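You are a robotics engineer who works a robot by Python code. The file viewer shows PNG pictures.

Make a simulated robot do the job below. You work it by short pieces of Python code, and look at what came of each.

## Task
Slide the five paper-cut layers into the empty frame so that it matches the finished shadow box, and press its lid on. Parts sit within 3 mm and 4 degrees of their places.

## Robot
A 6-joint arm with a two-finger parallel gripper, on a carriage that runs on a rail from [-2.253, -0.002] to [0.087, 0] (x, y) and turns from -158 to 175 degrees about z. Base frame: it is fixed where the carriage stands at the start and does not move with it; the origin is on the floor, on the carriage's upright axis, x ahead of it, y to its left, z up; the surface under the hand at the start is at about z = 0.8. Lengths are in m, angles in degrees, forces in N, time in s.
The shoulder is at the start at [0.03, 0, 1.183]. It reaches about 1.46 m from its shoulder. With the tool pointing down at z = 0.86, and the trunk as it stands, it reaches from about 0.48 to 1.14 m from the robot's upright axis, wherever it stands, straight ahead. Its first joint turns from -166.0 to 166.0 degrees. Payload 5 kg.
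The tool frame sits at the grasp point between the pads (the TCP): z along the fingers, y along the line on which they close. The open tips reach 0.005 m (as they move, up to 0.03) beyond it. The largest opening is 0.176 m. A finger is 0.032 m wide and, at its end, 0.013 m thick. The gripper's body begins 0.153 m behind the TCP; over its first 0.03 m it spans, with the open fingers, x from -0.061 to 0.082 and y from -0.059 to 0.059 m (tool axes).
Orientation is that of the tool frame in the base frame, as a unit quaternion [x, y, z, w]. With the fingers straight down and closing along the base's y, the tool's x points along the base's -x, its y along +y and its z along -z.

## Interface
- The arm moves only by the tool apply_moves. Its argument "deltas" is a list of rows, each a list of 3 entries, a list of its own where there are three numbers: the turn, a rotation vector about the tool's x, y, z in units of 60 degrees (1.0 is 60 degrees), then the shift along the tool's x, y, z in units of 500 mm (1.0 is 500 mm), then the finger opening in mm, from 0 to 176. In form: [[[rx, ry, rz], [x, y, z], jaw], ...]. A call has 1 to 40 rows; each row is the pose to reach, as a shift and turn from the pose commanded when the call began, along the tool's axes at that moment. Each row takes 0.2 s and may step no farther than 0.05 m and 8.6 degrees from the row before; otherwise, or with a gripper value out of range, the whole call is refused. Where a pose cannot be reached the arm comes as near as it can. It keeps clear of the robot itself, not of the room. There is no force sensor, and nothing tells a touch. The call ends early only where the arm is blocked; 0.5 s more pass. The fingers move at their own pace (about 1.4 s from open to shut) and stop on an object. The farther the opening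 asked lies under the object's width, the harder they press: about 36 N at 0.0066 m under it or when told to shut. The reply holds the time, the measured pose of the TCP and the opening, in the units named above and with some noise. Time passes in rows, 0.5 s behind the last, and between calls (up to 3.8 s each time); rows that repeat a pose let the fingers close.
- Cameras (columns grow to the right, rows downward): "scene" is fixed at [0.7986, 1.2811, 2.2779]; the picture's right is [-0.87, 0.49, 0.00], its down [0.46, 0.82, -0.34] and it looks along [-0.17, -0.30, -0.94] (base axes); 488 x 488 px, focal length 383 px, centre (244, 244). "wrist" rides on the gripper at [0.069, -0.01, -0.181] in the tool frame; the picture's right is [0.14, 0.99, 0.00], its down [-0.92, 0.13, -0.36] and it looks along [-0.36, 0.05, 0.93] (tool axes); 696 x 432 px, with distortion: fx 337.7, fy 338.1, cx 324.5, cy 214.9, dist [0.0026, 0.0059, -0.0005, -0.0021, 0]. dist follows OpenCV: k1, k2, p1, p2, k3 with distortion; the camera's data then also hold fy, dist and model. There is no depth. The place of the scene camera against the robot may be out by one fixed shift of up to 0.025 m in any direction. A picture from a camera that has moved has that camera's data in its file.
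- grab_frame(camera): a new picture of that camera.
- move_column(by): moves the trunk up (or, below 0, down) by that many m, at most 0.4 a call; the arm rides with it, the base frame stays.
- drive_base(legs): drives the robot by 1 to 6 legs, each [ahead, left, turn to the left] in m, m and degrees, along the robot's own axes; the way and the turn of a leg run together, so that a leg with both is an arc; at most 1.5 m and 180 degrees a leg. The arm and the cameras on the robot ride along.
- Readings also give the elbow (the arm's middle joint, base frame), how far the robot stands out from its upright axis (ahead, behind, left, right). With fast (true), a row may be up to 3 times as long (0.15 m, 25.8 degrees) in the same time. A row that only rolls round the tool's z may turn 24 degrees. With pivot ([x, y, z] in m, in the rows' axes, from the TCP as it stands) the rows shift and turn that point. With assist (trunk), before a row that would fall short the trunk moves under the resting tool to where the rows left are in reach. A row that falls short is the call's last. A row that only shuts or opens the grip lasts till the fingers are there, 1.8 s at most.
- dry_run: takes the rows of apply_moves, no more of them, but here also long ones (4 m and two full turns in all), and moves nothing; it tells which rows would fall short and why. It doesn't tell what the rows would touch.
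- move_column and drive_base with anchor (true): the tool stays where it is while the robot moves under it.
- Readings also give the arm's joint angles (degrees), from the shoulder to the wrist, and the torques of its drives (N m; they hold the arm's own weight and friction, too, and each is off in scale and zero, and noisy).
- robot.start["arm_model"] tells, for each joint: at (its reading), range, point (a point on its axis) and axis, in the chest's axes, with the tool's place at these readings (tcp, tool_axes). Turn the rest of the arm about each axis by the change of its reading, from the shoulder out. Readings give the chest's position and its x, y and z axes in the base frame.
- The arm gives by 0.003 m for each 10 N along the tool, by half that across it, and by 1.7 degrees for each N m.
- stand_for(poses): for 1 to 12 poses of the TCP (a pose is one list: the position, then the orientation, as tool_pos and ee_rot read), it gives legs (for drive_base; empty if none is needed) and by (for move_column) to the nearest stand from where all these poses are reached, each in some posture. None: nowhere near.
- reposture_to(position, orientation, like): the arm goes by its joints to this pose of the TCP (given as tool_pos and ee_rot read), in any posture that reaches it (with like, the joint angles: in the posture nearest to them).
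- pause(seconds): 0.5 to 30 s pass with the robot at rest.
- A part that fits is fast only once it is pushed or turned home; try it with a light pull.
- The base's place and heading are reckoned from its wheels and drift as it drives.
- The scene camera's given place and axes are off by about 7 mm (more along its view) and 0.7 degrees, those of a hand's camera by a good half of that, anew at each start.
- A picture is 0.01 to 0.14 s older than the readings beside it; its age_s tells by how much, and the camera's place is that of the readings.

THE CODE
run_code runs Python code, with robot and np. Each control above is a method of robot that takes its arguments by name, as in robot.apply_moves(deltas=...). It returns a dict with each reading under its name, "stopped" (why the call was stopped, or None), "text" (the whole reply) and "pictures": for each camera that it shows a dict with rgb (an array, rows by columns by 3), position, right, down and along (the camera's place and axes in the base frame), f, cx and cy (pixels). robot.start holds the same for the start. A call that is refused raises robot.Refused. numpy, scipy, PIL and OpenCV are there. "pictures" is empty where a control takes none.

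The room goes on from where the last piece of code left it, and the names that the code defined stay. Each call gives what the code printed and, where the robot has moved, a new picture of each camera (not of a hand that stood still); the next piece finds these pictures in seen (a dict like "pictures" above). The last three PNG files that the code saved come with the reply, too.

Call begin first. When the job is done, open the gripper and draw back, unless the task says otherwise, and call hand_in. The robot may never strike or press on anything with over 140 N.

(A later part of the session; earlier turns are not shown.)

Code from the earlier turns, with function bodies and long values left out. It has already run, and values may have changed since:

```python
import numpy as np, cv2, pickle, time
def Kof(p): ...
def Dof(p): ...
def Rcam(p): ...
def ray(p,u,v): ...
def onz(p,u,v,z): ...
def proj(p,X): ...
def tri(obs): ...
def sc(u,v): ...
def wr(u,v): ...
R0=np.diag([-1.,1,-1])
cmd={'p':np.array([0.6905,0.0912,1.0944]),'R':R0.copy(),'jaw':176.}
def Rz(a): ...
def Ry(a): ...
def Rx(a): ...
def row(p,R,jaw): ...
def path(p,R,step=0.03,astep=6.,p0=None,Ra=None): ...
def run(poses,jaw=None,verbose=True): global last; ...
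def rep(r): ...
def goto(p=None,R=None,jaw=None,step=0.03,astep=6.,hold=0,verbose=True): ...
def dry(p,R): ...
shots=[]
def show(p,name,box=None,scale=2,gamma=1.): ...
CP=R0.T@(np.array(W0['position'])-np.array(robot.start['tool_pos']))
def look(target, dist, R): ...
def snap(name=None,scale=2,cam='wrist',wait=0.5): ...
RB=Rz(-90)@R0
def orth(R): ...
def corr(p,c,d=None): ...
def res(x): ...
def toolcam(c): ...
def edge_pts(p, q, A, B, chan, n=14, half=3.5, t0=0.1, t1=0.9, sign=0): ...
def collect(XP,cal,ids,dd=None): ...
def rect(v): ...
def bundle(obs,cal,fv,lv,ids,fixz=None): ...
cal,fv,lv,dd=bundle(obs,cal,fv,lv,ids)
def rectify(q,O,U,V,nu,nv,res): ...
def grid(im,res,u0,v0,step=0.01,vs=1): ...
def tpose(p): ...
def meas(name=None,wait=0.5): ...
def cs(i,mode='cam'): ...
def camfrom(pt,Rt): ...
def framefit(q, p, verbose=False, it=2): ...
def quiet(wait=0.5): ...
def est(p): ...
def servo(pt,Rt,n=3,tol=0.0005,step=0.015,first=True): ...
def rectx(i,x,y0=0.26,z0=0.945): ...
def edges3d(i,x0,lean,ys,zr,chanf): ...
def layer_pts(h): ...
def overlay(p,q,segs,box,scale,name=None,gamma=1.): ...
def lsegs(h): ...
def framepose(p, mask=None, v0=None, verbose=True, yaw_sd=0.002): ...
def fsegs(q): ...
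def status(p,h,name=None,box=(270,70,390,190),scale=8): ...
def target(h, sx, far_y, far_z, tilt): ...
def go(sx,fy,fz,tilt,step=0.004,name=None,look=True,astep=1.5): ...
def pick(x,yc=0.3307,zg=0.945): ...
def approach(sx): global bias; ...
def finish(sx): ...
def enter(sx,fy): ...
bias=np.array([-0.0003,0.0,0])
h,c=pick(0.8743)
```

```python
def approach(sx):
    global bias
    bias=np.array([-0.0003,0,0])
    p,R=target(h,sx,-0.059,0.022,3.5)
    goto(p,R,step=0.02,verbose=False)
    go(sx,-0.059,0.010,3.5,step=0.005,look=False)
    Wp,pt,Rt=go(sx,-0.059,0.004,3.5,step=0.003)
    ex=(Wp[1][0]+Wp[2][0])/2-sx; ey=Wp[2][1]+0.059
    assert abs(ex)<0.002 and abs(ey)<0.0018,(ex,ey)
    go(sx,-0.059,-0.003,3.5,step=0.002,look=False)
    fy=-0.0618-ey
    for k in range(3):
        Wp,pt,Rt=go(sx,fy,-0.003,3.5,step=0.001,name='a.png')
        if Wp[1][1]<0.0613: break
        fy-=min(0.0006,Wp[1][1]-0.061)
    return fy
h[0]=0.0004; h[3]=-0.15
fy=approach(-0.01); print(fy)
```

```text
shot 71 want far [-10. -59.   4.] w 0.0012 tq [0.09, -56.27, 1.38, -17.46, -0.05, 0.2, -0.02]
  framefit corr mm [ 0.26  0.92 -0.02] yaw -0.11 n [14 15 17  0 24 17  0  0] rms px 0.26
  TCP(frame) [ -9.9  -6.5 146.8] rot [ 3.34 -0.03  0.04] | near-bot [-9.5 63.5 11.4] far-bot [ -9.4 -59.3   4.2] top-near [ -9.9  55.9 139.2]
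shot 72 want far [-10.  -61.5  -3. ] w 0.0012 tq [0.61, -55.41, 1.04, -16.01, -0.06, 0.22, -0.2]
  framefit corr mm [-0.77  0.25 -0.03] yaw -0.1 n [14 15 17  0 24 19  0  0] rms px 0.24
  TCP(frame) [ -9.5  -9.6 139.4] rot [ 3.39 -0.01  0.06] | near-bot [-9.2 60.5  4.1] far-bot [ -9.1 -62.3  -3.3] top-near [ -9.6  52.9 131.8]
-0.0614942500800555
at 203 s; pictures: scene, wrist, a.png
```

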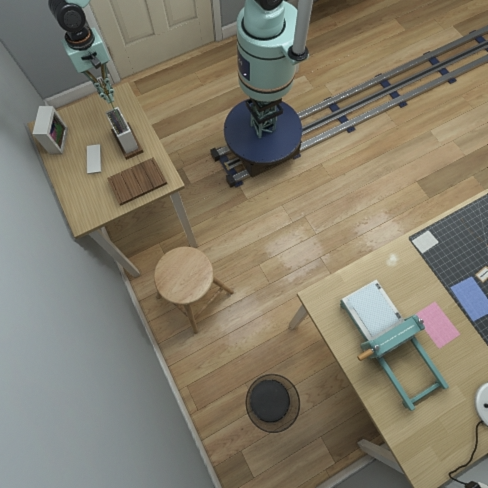

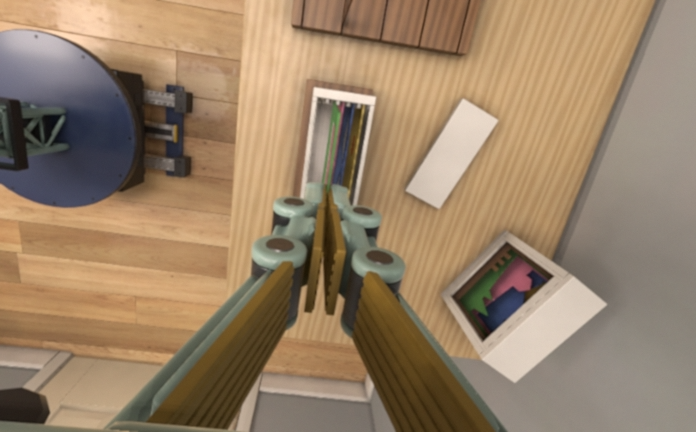

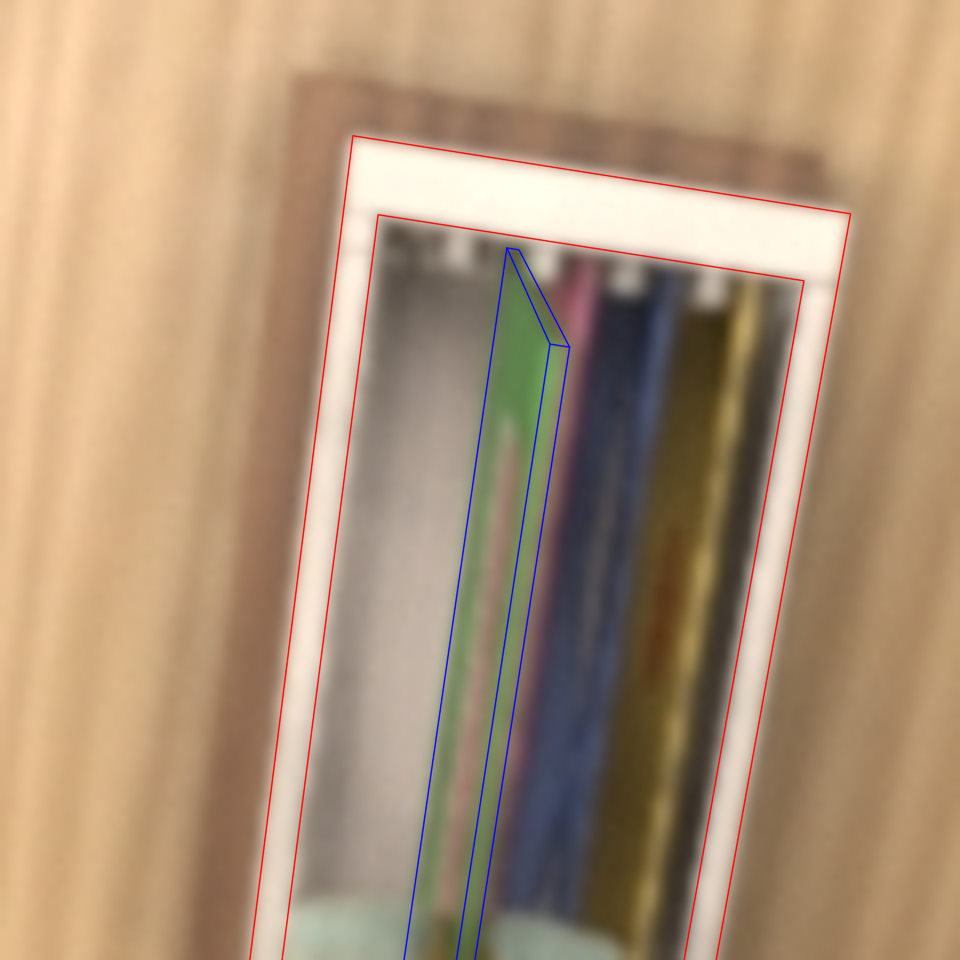

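```python
enter(-0.01,fy)
```

```text
shot 73 want far [-10.  -61.5 -10.5] w 0.0012 tq [1.12, -55.58, 0.93, -17.81, 0.01, 0.32, 0.06]
  framefit corr mm [ 0.24  0.67 -0.01] yaw -0.29 n [14 14 17  0 24 19  0  0] rms px 0.23
  TCP(frame) [-10.   -8.9 132.1] rot [ 3.37 -0.1  -0.01] | near-bot [-9.4 61.1 -3.2] far-bot [ -9.5 -61.7 -10.5] top-near [-10.   53.5 124.6]
shot 74 want far [-10.  -61.6 -25. ] w 0.0012 tq [0.49, -56.23, 0.1, -16.37, -0.15, 0.18, -0.21]
  framefit corr mm [0.03 0.89 0.  ] yaw -0.17 n [13 13 16  0  0 18  0  0] rms px 0.59
  TCP(frame) [ -9.5  -0.6 114.3] rot [-0.08  0.35 -0.04] | near-bot [-10.   61.2 -25.1] far-bot [-10.1 -61.8 -25. ] top-near [ -9.5  61.3 102.9]
shot 75 want far [-10.  -61.6 -50. ] w 0.0012 tq [0.64, -56.88, 1.44, -16.6, 0.08, 0.22, -0.08]
  framefit corr mm [1.43 0.14 0.  ] yaw -0.15 n [13  6 15  0  0 18  0  0] rms px 0.48
  TCP(frame) [-9.2 -0.9 88.4] rot [-0.07  0.35 -0.08] | near-bot [ -9.6  61.  -50.9] far-bot [ -9.8 -62.  -50.8] top-near [-9.2 61.  77.1]
at 212 s; pictures: scene, wrist, a.png, b.png
```

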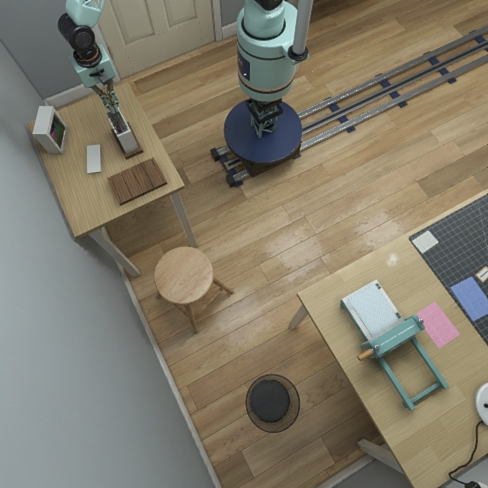

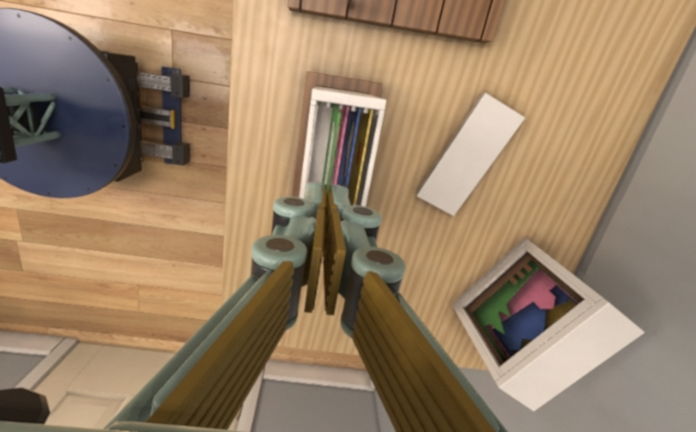

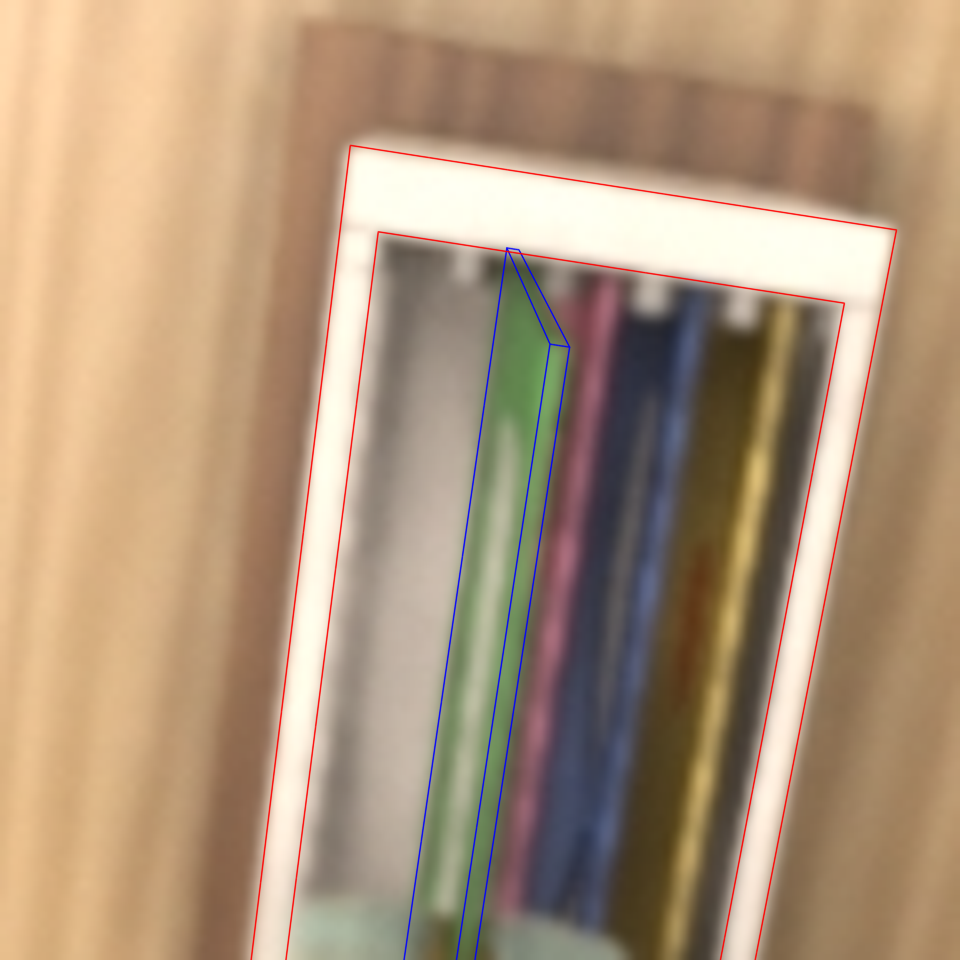

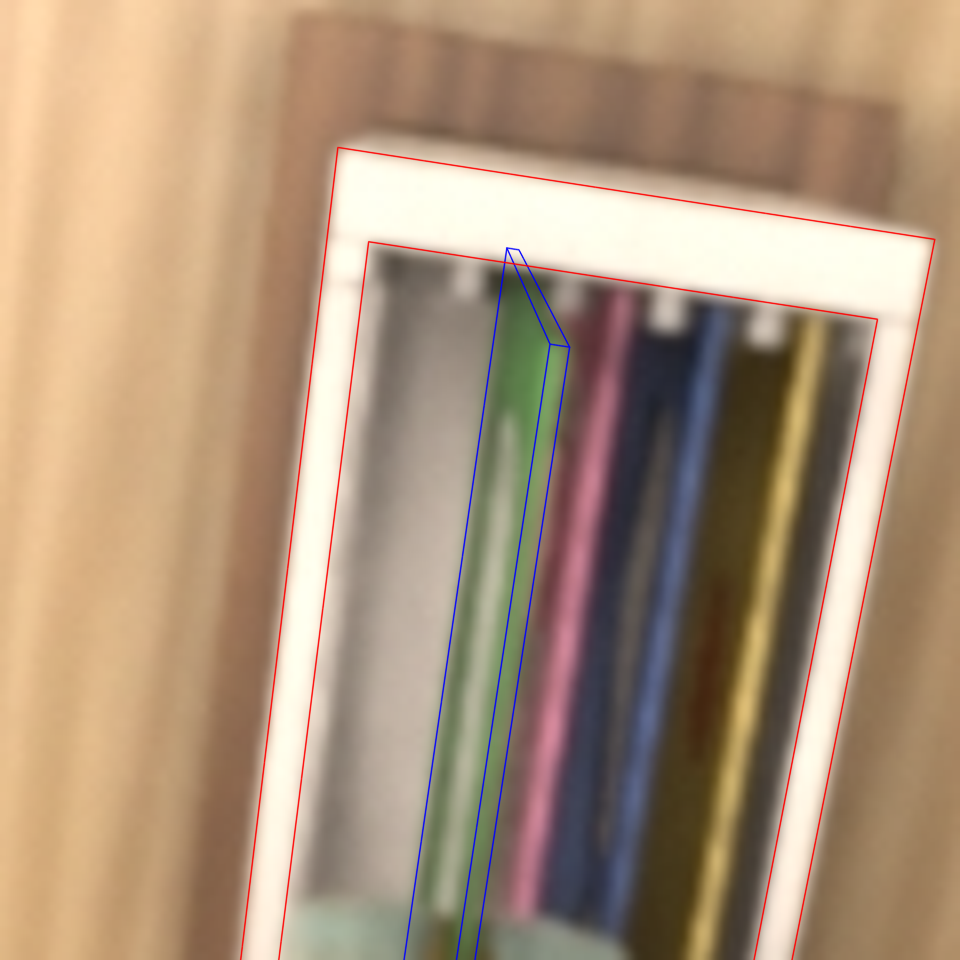

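```python
bias=np.array([-0.0005,0.0002,0])
finish(-0.01)
h,c=pick(0.7782)
overlay(c,None,lsegs(h),np.array([315,90,355,150]),16,'b.png');
```

```text
shot 76 want far [ -10.   -61.5 -111.8] w 0.0012 tq [0.54, -57.43, 2.23, -14.68, -0.06, 0.25, 0.16]
  framefit corr mm [ 0.35  0.41 -0.41] yaw -0.1 n [11  7 11  0  0 19  0  0] rms px 0.24
  TCP(frame) [-9.2 -0.8 27.1] rot [-0.05  0.44 -0.  ] | near-bot [  -9.9   61.1 -112.2] far-bot [  -9.9  -61.9 -112.2] top-near [-9.3 61.1 15.8]
0.0098
shot 78 t 224.3 pos [0.7793, 0.3295, 0.9468] err mm [ 1.1 -1.2  1.8] deg [-0.08  0.24 -0.11] w 0.024 q [-23.8, 44.5, 0.0, 96.3, 0.0, 39.3, 113.6]
   cam-based [0.7789 0.3301 0.9454] err [ 0.7 -0.6  0.4] [-0.15  0.12 -0.17]
shot 79 t 227.2 pos [0.7793, 0.3295, 0.9467] err mm [ 1.1 -1.2  1.7] deg [-0.08  0.24 -0.19] w 0.0012 q [-23.8, 44.5, 0.0, 96.3, 0.0, 39.3, 113.6]
   cam-based [0.7789 0.3301 0.9454] err [ 0.7 -0.6  0.4] [-0.15  0.12 -0.17]
shot 80 t 231.4 pos [0.7791, 0.3294, 1.1104] err mm [ 0.9 -1.3  0.4] deg [-0.08  0.24 -0.11] w 0.0012 q [-23.8, 35.5, 0.0, 90.9, 0.0, 53.8, 113.5]
   cam-based [0.7787 0.3288 1.1104] err [ 0.5 -1.9  0.4] [-0.08  0.1  -0.16]
h0 [0.0002 0.     0.0127 0.     0.1479 0.    ]
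at 231 s; pictures: scene, wrist, c.png, a.png, b.png
```

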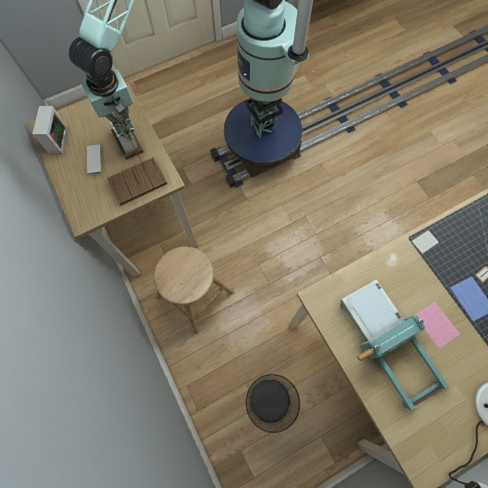

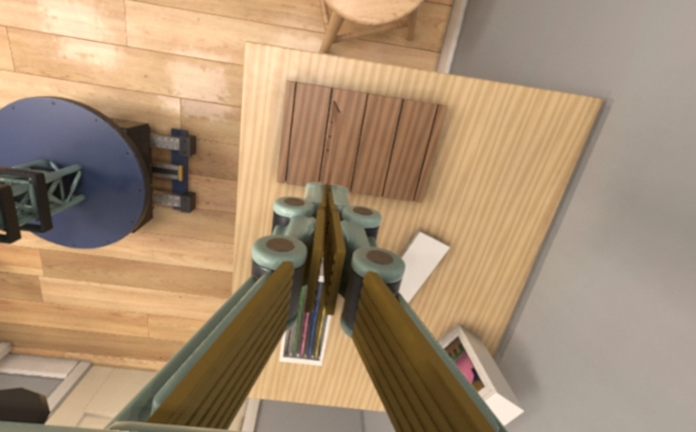

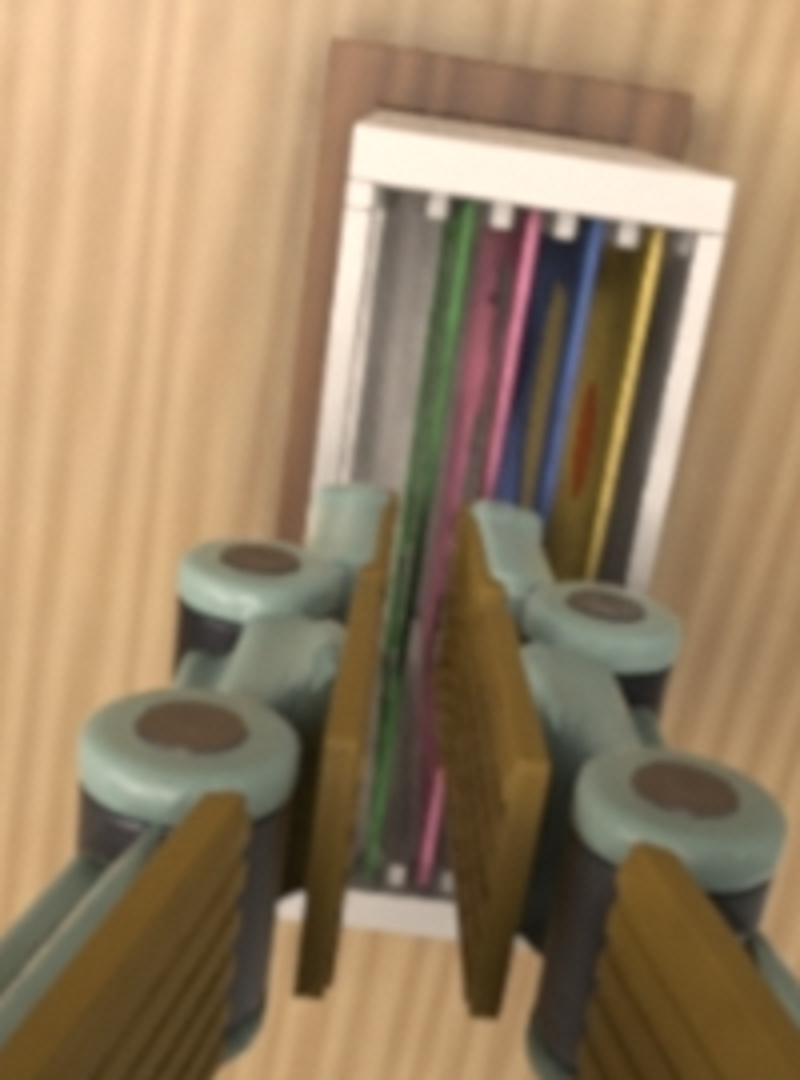

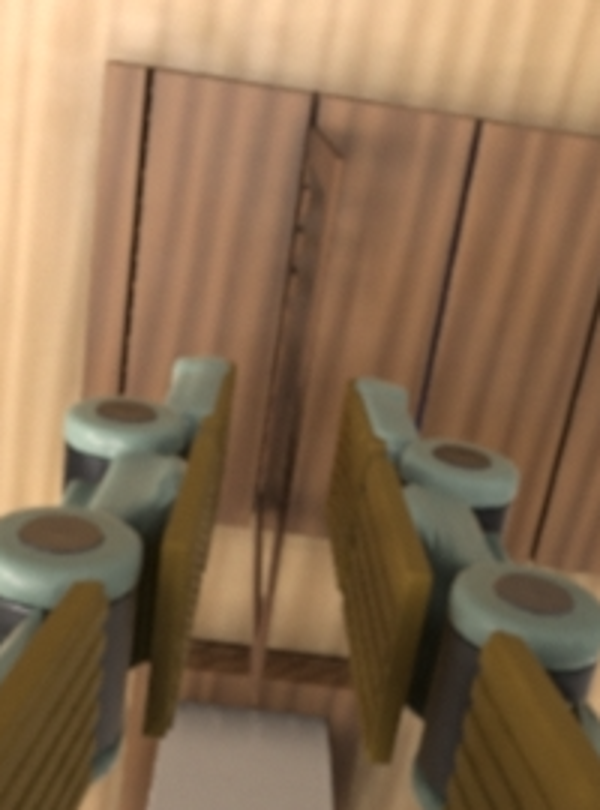

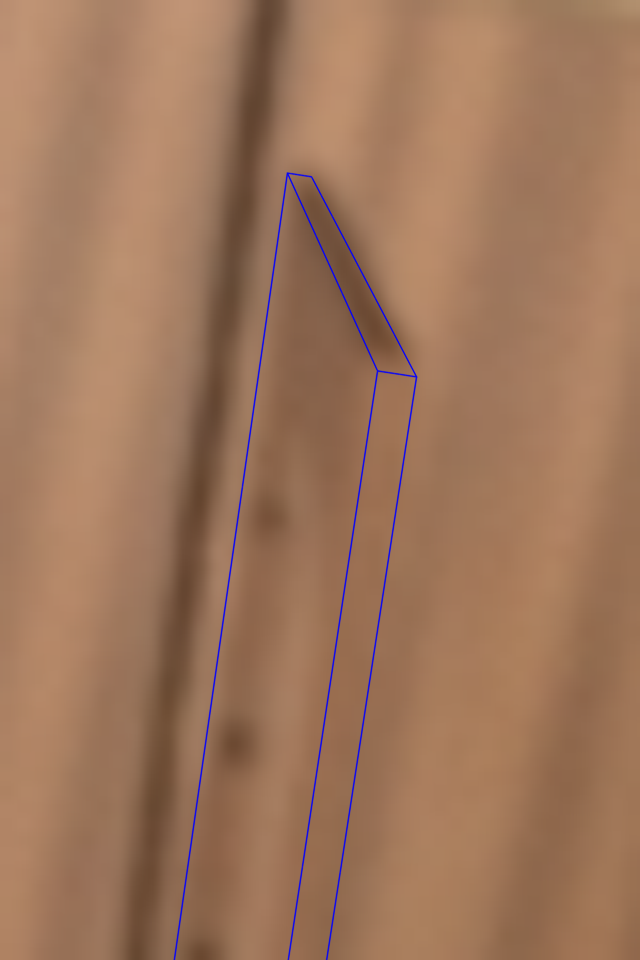

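```python
h[0]=0.0005; h[2]=0.0122
fy=approach(-0.02); print(fy)
```

```text
shot 81 want far [-20. -59.   4.] w 0.0012 tq [1.0, -54.19, 1.54, -16.33, 0.03, 0.17, -0.12]
  framefit corr mm [ 0.08  0.09 -0.06] yaw -0.09 n [ 0 15 18  0 24 18  0  0] rms px 0.14
  TCP(frame) [-19.7  -7.  147.9] rot [ 3.1  -0.1  -0.29] | near-bot [-19.2  62.9  11.4] far-bot [-19.8 -59.9   4.4] top-near [-19.4  55.6 139.2]
shot 82 want far [-20.  -60.9  -3. ] w 0.0012 tq [-0.34, -53.63, 1.64, -17.83, -0.09, 0.31, 0.11]
  framefit corr mm [-0.22  0.92 -0.07] yaw -0.03 n [ 0 15 18  0 24 18  0  0] rms px 0.16
  TCP(frame) [-19.7  -9.  139.8] rot [ 3.03 -0.14 -0.3 ] | near-bot [-19.   60.7   3.2] far-bot [-19.7 -62.1  -3.6] top-near [-19.4  53.6 131. ]
-0.060867437820479244
at 239 s; pictures: scene, wrist, a.png
```

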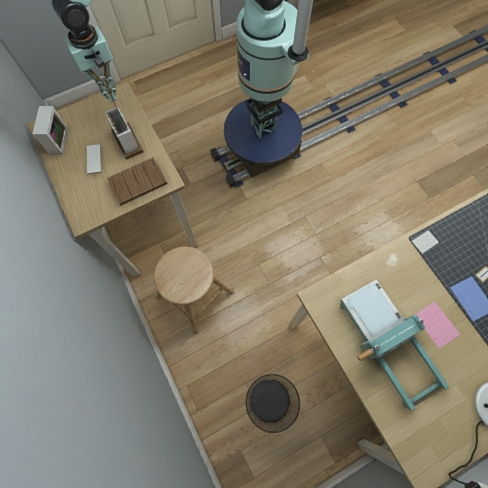

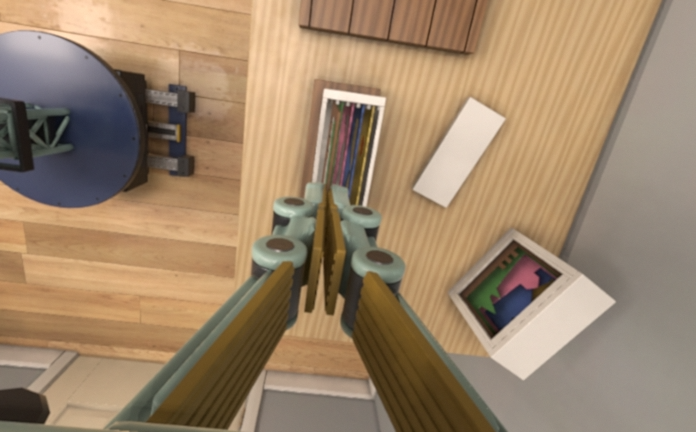

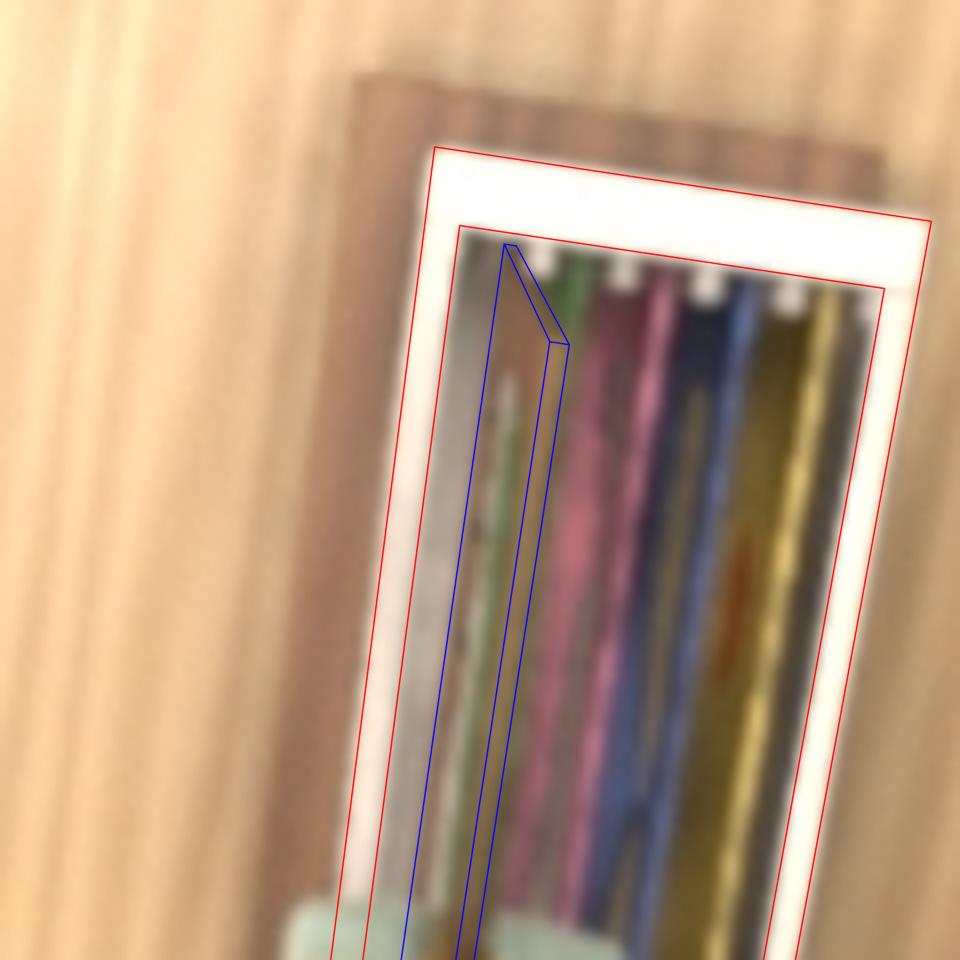

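```python
bias=np.array([-0.0005,0.0,0])
enter(-0.02,fy-0.0002)
```

```text
shot 83 want far [-20.  -61.1 -10.5] w 0.0012 tq [0.82, -54.43, 0.72, -16.91, 0.07, 0.21, -0.17]
  framefit corr mm [ 0.52  0.67 -0.07] yaw -0.06 n [ 0 14 17  0 24 19  0  0] rms px 0.13
  TCP(frame) [-19.4  -8.7 132.9] rot [ 3.13 -0.07 -0.37] | near-bot [-18.8  61.2  -3.5] far-bot [-19.6 -61.6 -10.5] top-near [-19.   53.9 124.3]
shot 84 want far [-20.  -61.6 -25. ] w 0.0012 tq [-0.15, -54.72, 1.33, -16.2, -0.07, 0.31, -0.05]
  framefit corr mm [-0.02  1.04 -0.04] yaw -0.12 n [ 0 13 16  0  0 19  0  0] rms px 0.13
  TCP(frame) [-19.6  -0.6 114.9] rot [-0.25  0.1  -0.24] | near-bot [-19.6  61.2 -25.4] far-bot [-20.1 -61.8 -25.1] top-near [-19.4  61.4 102.6]
shot 85 want far [-20.  -61.6 -50. ] w 0.0012 tq [0.36, -57.14, 1.58, -14.67, 0.13, 0.33, -0.29]
  framefit corr mm [ 0.83 -0.09 -0.01] yaw -0.03 n [ 0  8 15  0  0 19  0  0] rms px 0.11
  TCP(frame) [-20.3  -0.1  90.2] rot [-0.25 -0.11 -0.3 ] | near-bot [-19.7  61.6 -50.2] far-bot [-20.3 -61.4 -49.9] top-near [-19.9  61.8  77.8]
at 248 s; pictures: scene, wrist, a.png, b.png
```

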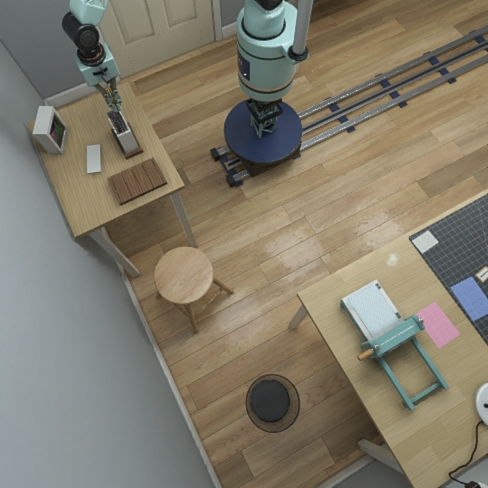

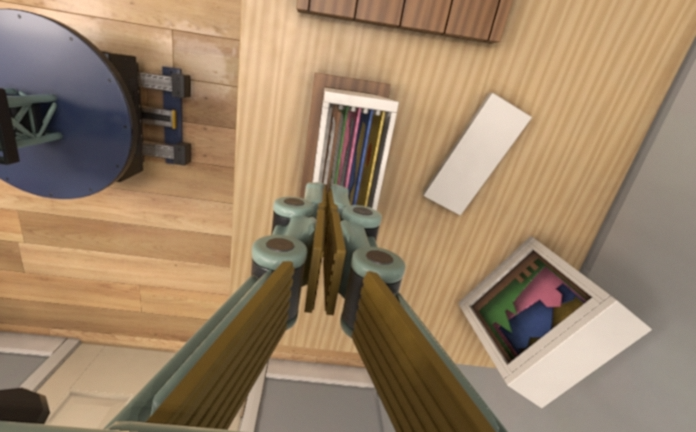

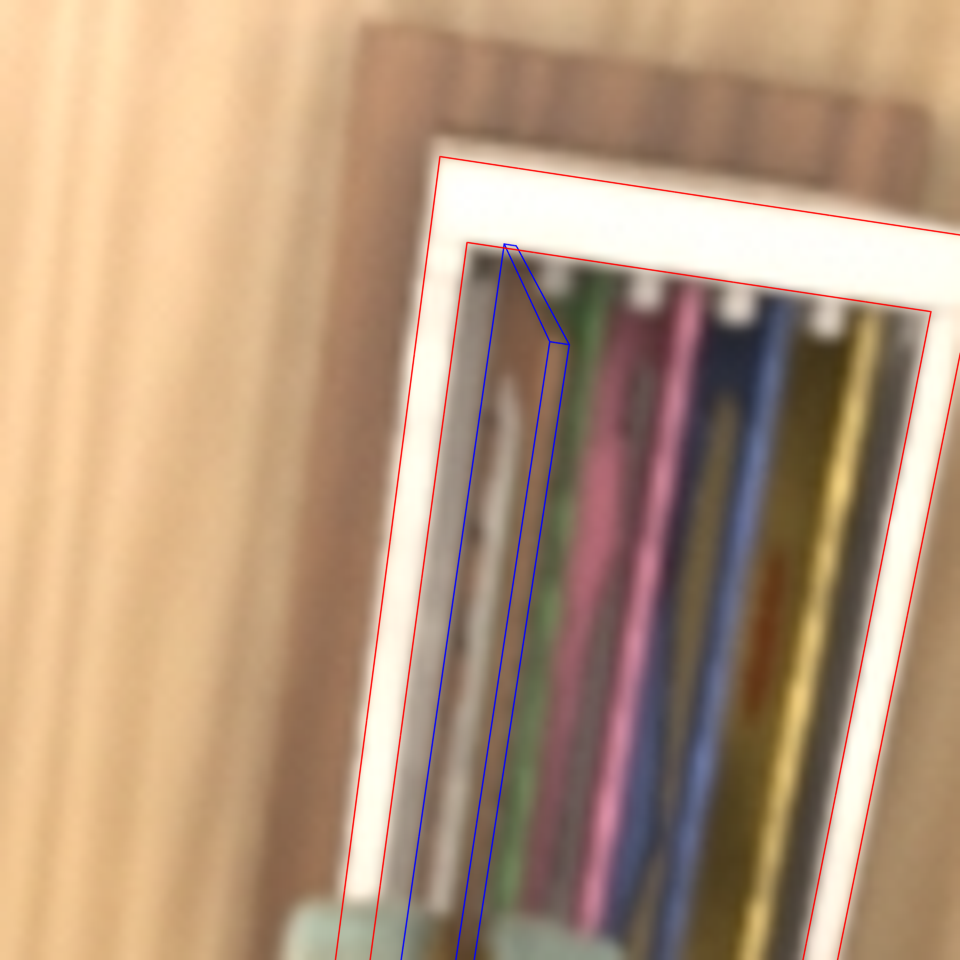

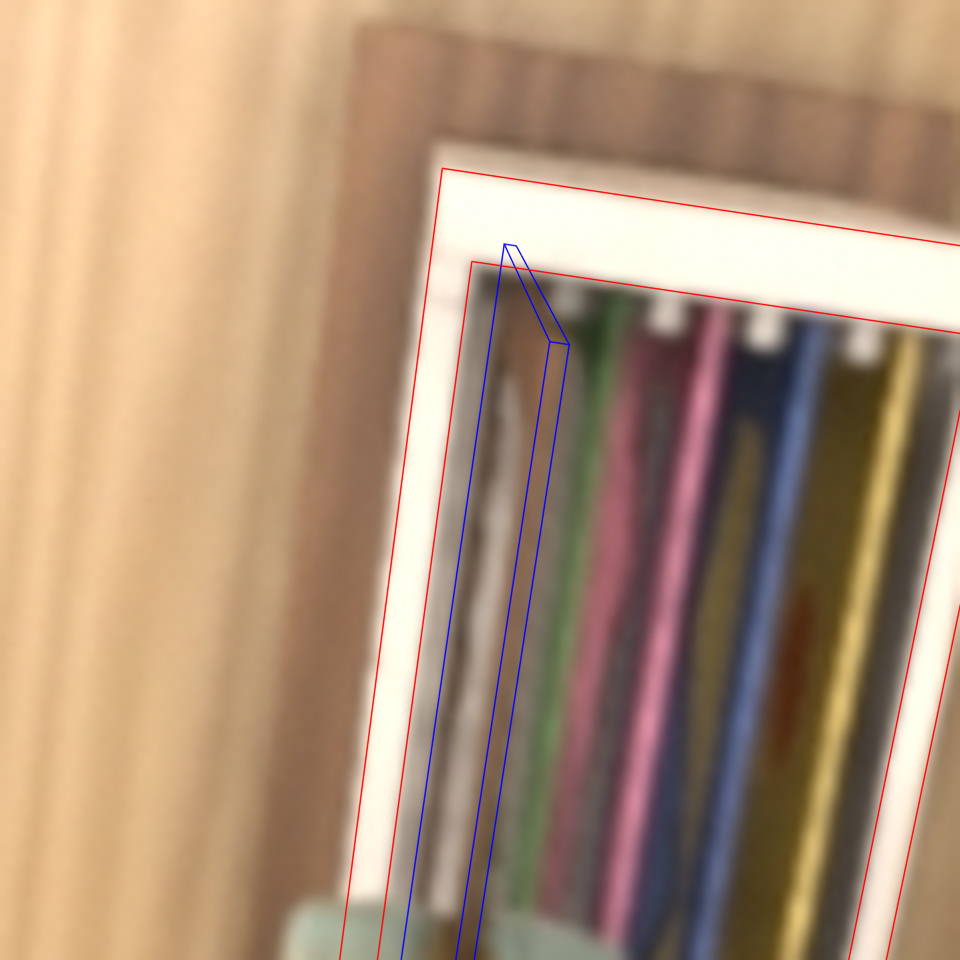

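```python
finish(-0.02)
goto(cmd['p']*[1,1,0]+[0,0,1.02],step=0.01,verbose=False)
goto([0.795,0.16,1.01],RB,jaw=176,hold=5,verbose=False)
a=meas(); show(a,'a.png',box=(240,100,420,360),scale=4); iA=len(shots)-1
goto([0.80,0.13,1.06],R0,verbose=False)
R4=Ry(-35)@R0
p4=look([0.76,0.121,0.885],0.31,R4); print(p4,p4+R4@CP); dry(p4,R4)
```

```text
shot 86 want far [ -20.   -61.5 -112.7] w 0.0012 tq [0.16, -58.82, 1.63, -13.51, -0.11, 0.34, 0.13]
  framefit corr mm [0.83 0.61 0.  ] yaw -0.06 n [ 0  0 15  0  0 20  0  0] rms px 0.16
  TCP(frame) [-19.3  -0.6  26.8] rot [-0.26  0.01 -0.21] | near-bot [ -19.1   61.1 -113.6] far-bot [ -19.5  -61.9 -113.3] top-near [-19.   61.4  14.4]
0.0103
shot 88 t 258.1 pos [0.7968, 0.1597, 1.0118] err mm [ 1.8 -0.3  1.8] deg [-0.24 -0.08 -0.  ] w 0.1762 q [-11.8, 38.2, 0.0, 100.3, -0.2, 41.5, 102.1]
   cam-based [0.7958 0.1586 1.0094] err [ 0.8 -1.4 -0.6] [-0.19 -0.05 -0.1 ]
[0.6619 0.1154 0.9478] [0.503  0.1053 1.0577]
would fall short: row 1 (row 1: the arm can't take that pose from this posture; short by 0.077 m and 15.0 degrees; another posture of the arm reaches the last pose; with assist the robot looks for a place from which the rows are in reach)
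at 262 s; pictures: scene, wrist, c.png, a.png
```

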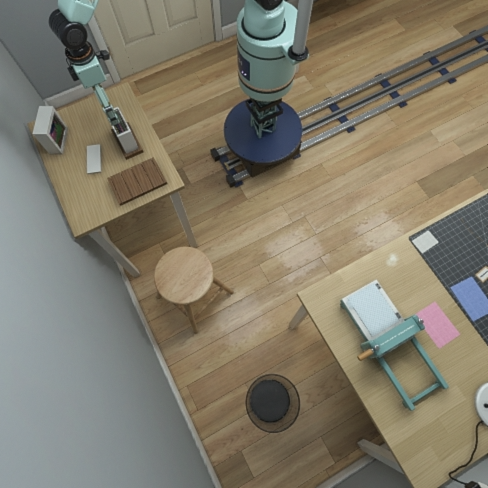

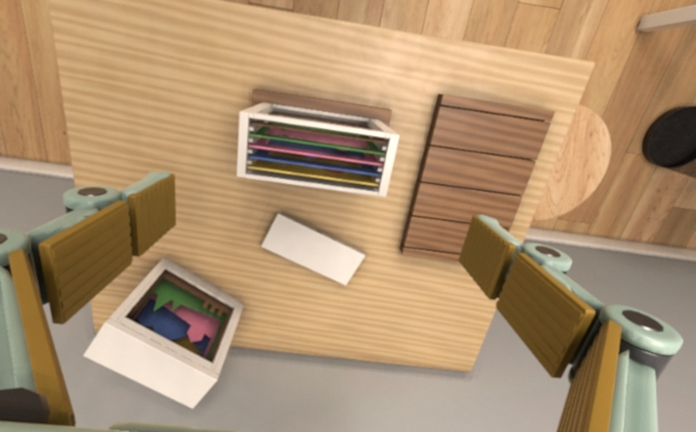

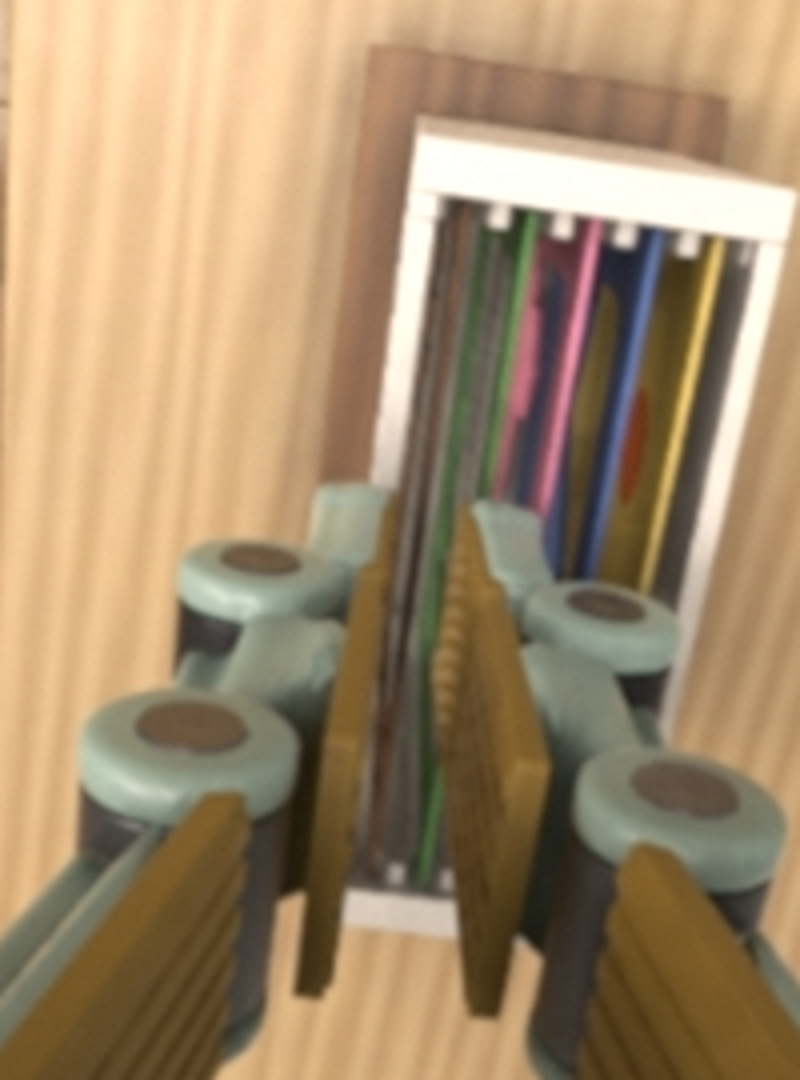

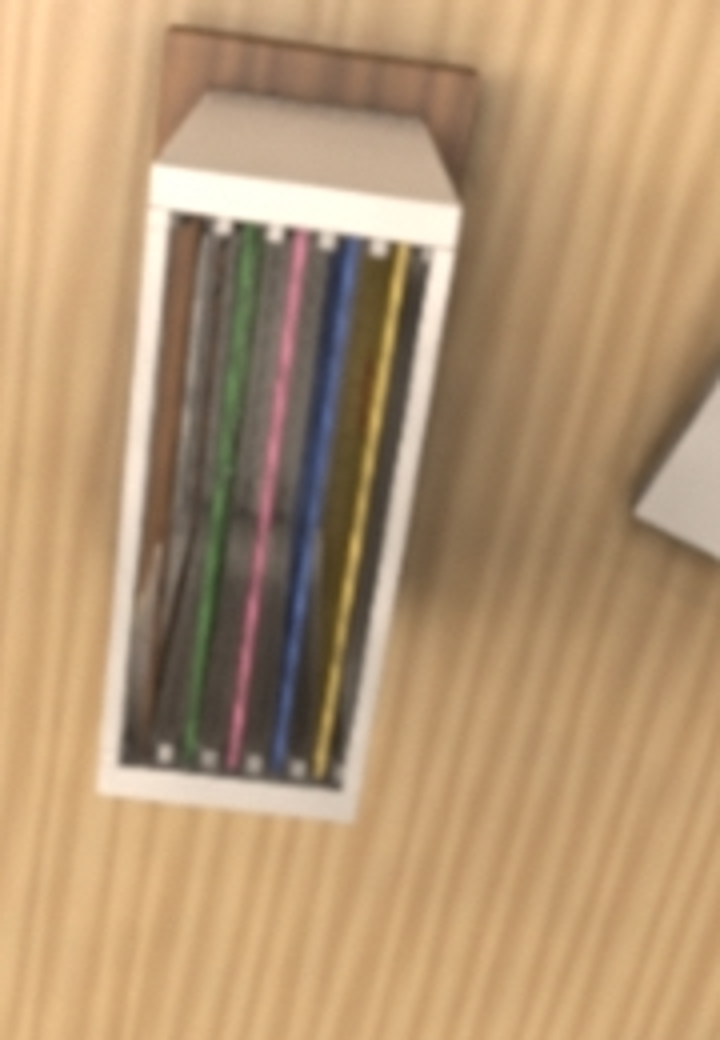

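```python
RL=Rz(np.degrees(lv[3]))@RB
print(lv)
R5=Rz(np.degrees(lv[3]))@Rx(-30)@RB
p5=look([0.9513+0.02,0.1363+0.055,0.81],0.30,R5); print(p5,p5+R5@CP,R5[:,2]); dry(p5,R5)
goto([0.93,0.2,1.06],RB,verbose=False)
goto(p5*[1,1,0]+[0,0,1.03],R5,jaw=100,verbose=False)
goto(p5,R5,step=0.02,verbose=False)
a=meas('b.png')
b=dict(a);b['rgb']=a['rgb'][::-1,::-1]
show(b,'a.png',box=(280,120,460,270),scale=7,gamma=0.8)
```

```text
[ 0.9513  0.1363  0.813  -0.3454  0.0581  0.1398]
[0.9952 0.2725 0.8748] [1.036  0.4158 0.9981] [-0.1693 -0.4705 -0.866 ]
every row is in reach
shot 89 t 269.5 pos [0.9962, 0.272, 0.8722] err mm [ 1.  -0.5 -2.6] deg [-0.16 -0.21  0.04] w 0.0996 q [-22.7, 79.1, 0.0, 28.6, -21.9, 93.3, 135.4]
   cam-based [0.996 0.271 0.873] err [ 0.8 -1.5 -1.9] [-0.09 -0.25 -0.08]
at 269 s; pictures: scene, wrist, b.png, a.png
```

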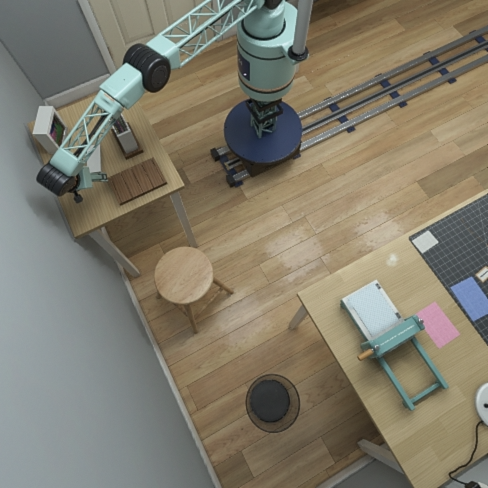

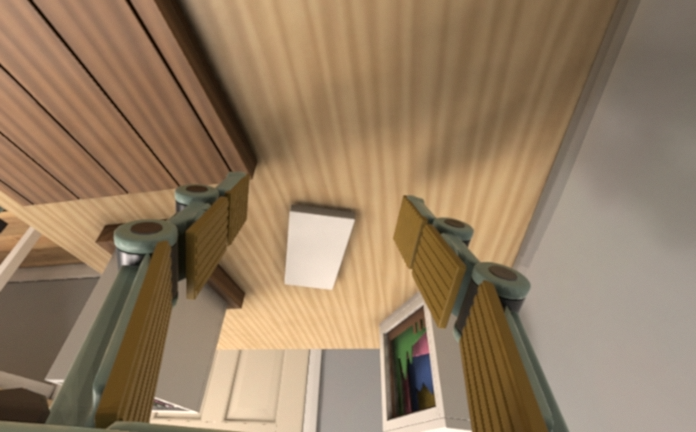

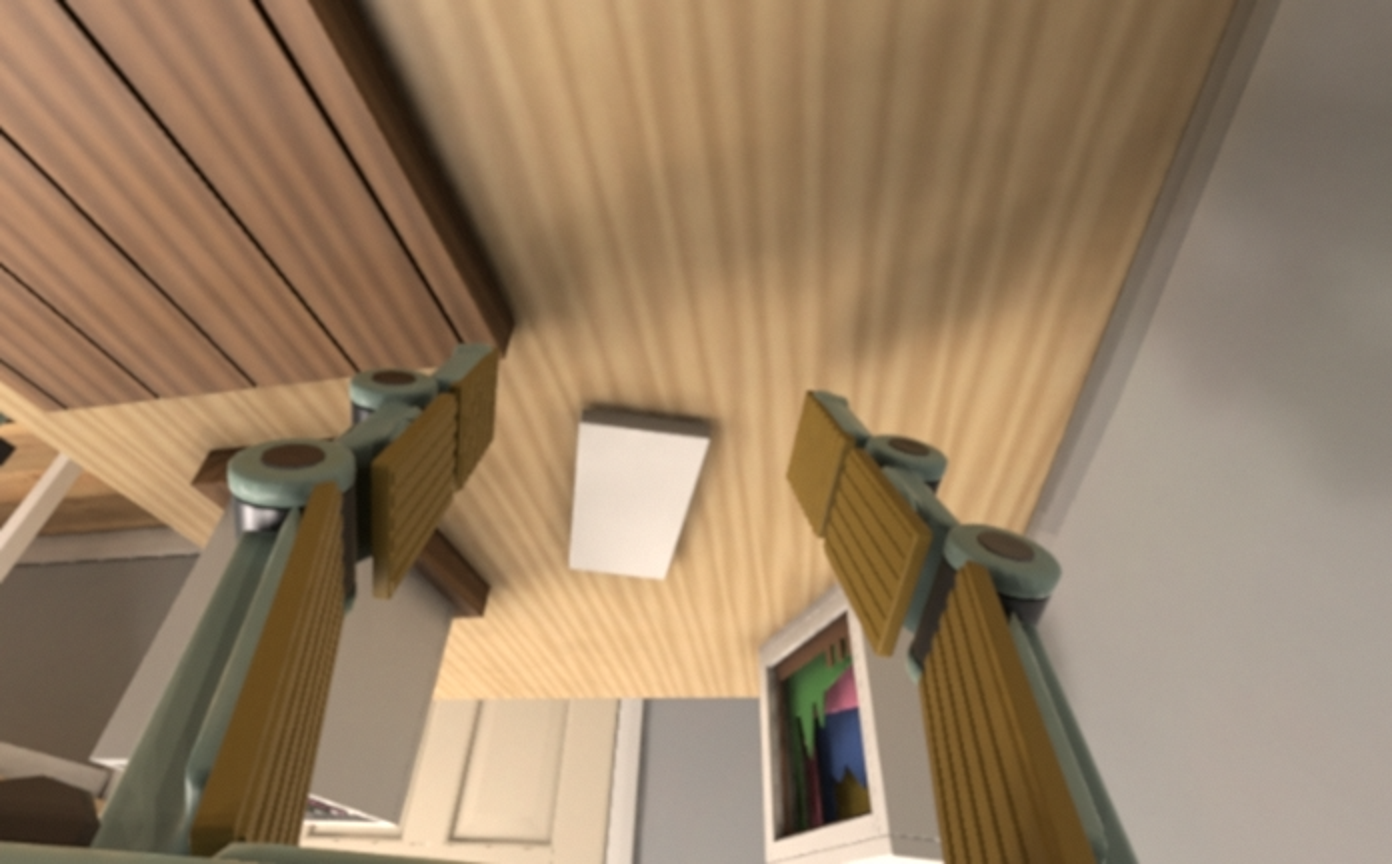

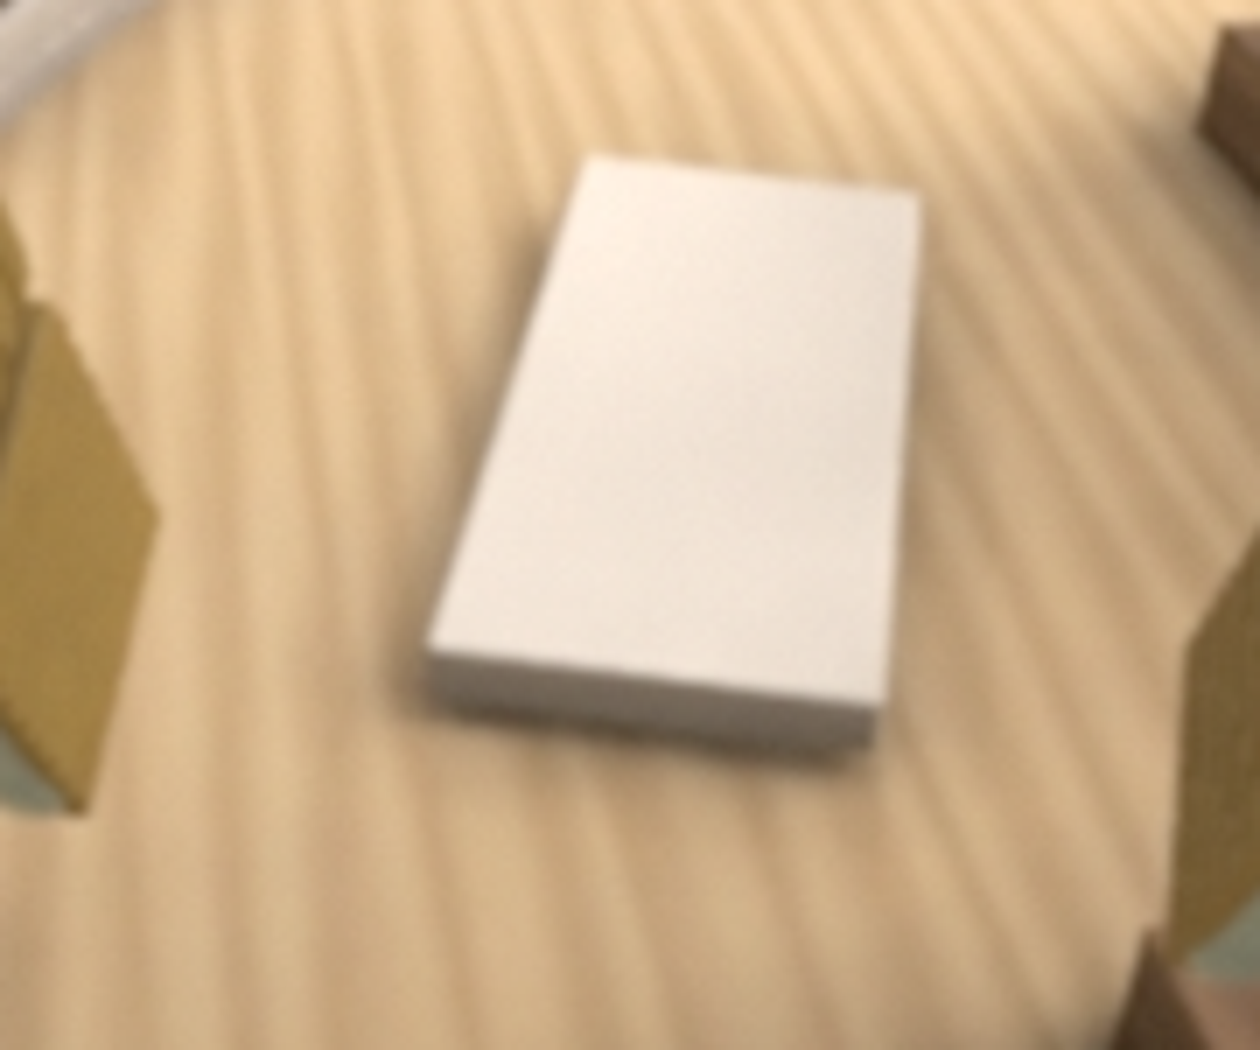

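```python
goto(p5*[1,1,0]+[0,0,1.0],R5,step=0.02,verbose=False)
goto([lv[0],lv[1],0.98],RL,jaw=58,verbose=False)
a=meas(); show(a,'a.png',box=(230,150,430,270),scale=6); i58=len(shots)-1
goto([lv[0],lv[1],0.88],RL,jaw=76,step=0.015,verbose=False)
a=meas('b.png'); show(a,'c.png',box=(230,150,430,270),scale=6)
```

```text
shot 90 t 273.6 pos [0.9527, 0.1367, 0.9794] err mm [ 1.4  0.4 -0.6] deg [-0.19 -0.13 -0.16] w 0.0584 q [-8.5, 50.5, 0.0, 76.8, -0.3, 52.7, 118.5]
   cam-based [0.9519 0.1355 0.9789] err [ 0.7 -0.8 -1.1] [-0.24 -0.14 -0.07]
shot 91 t 275.9 pos [0.9523, 0.1349, 0.8796] err mm [ 1.  -1.4 -0.4] deg [-0.25 -0.04 -0.  ] w 0.076 q [-8.4, 56.1, 0.0, 78.1, -0.4, 45.8, 118.5]
   cam-based [0.9532 0.1346 0.8789] err [ 1.9 -1.7 -1.1] [-0.2  -0.04  0.  ]
at 276 s; pictures: scene, wrist, a.png, b.png, c.png
```

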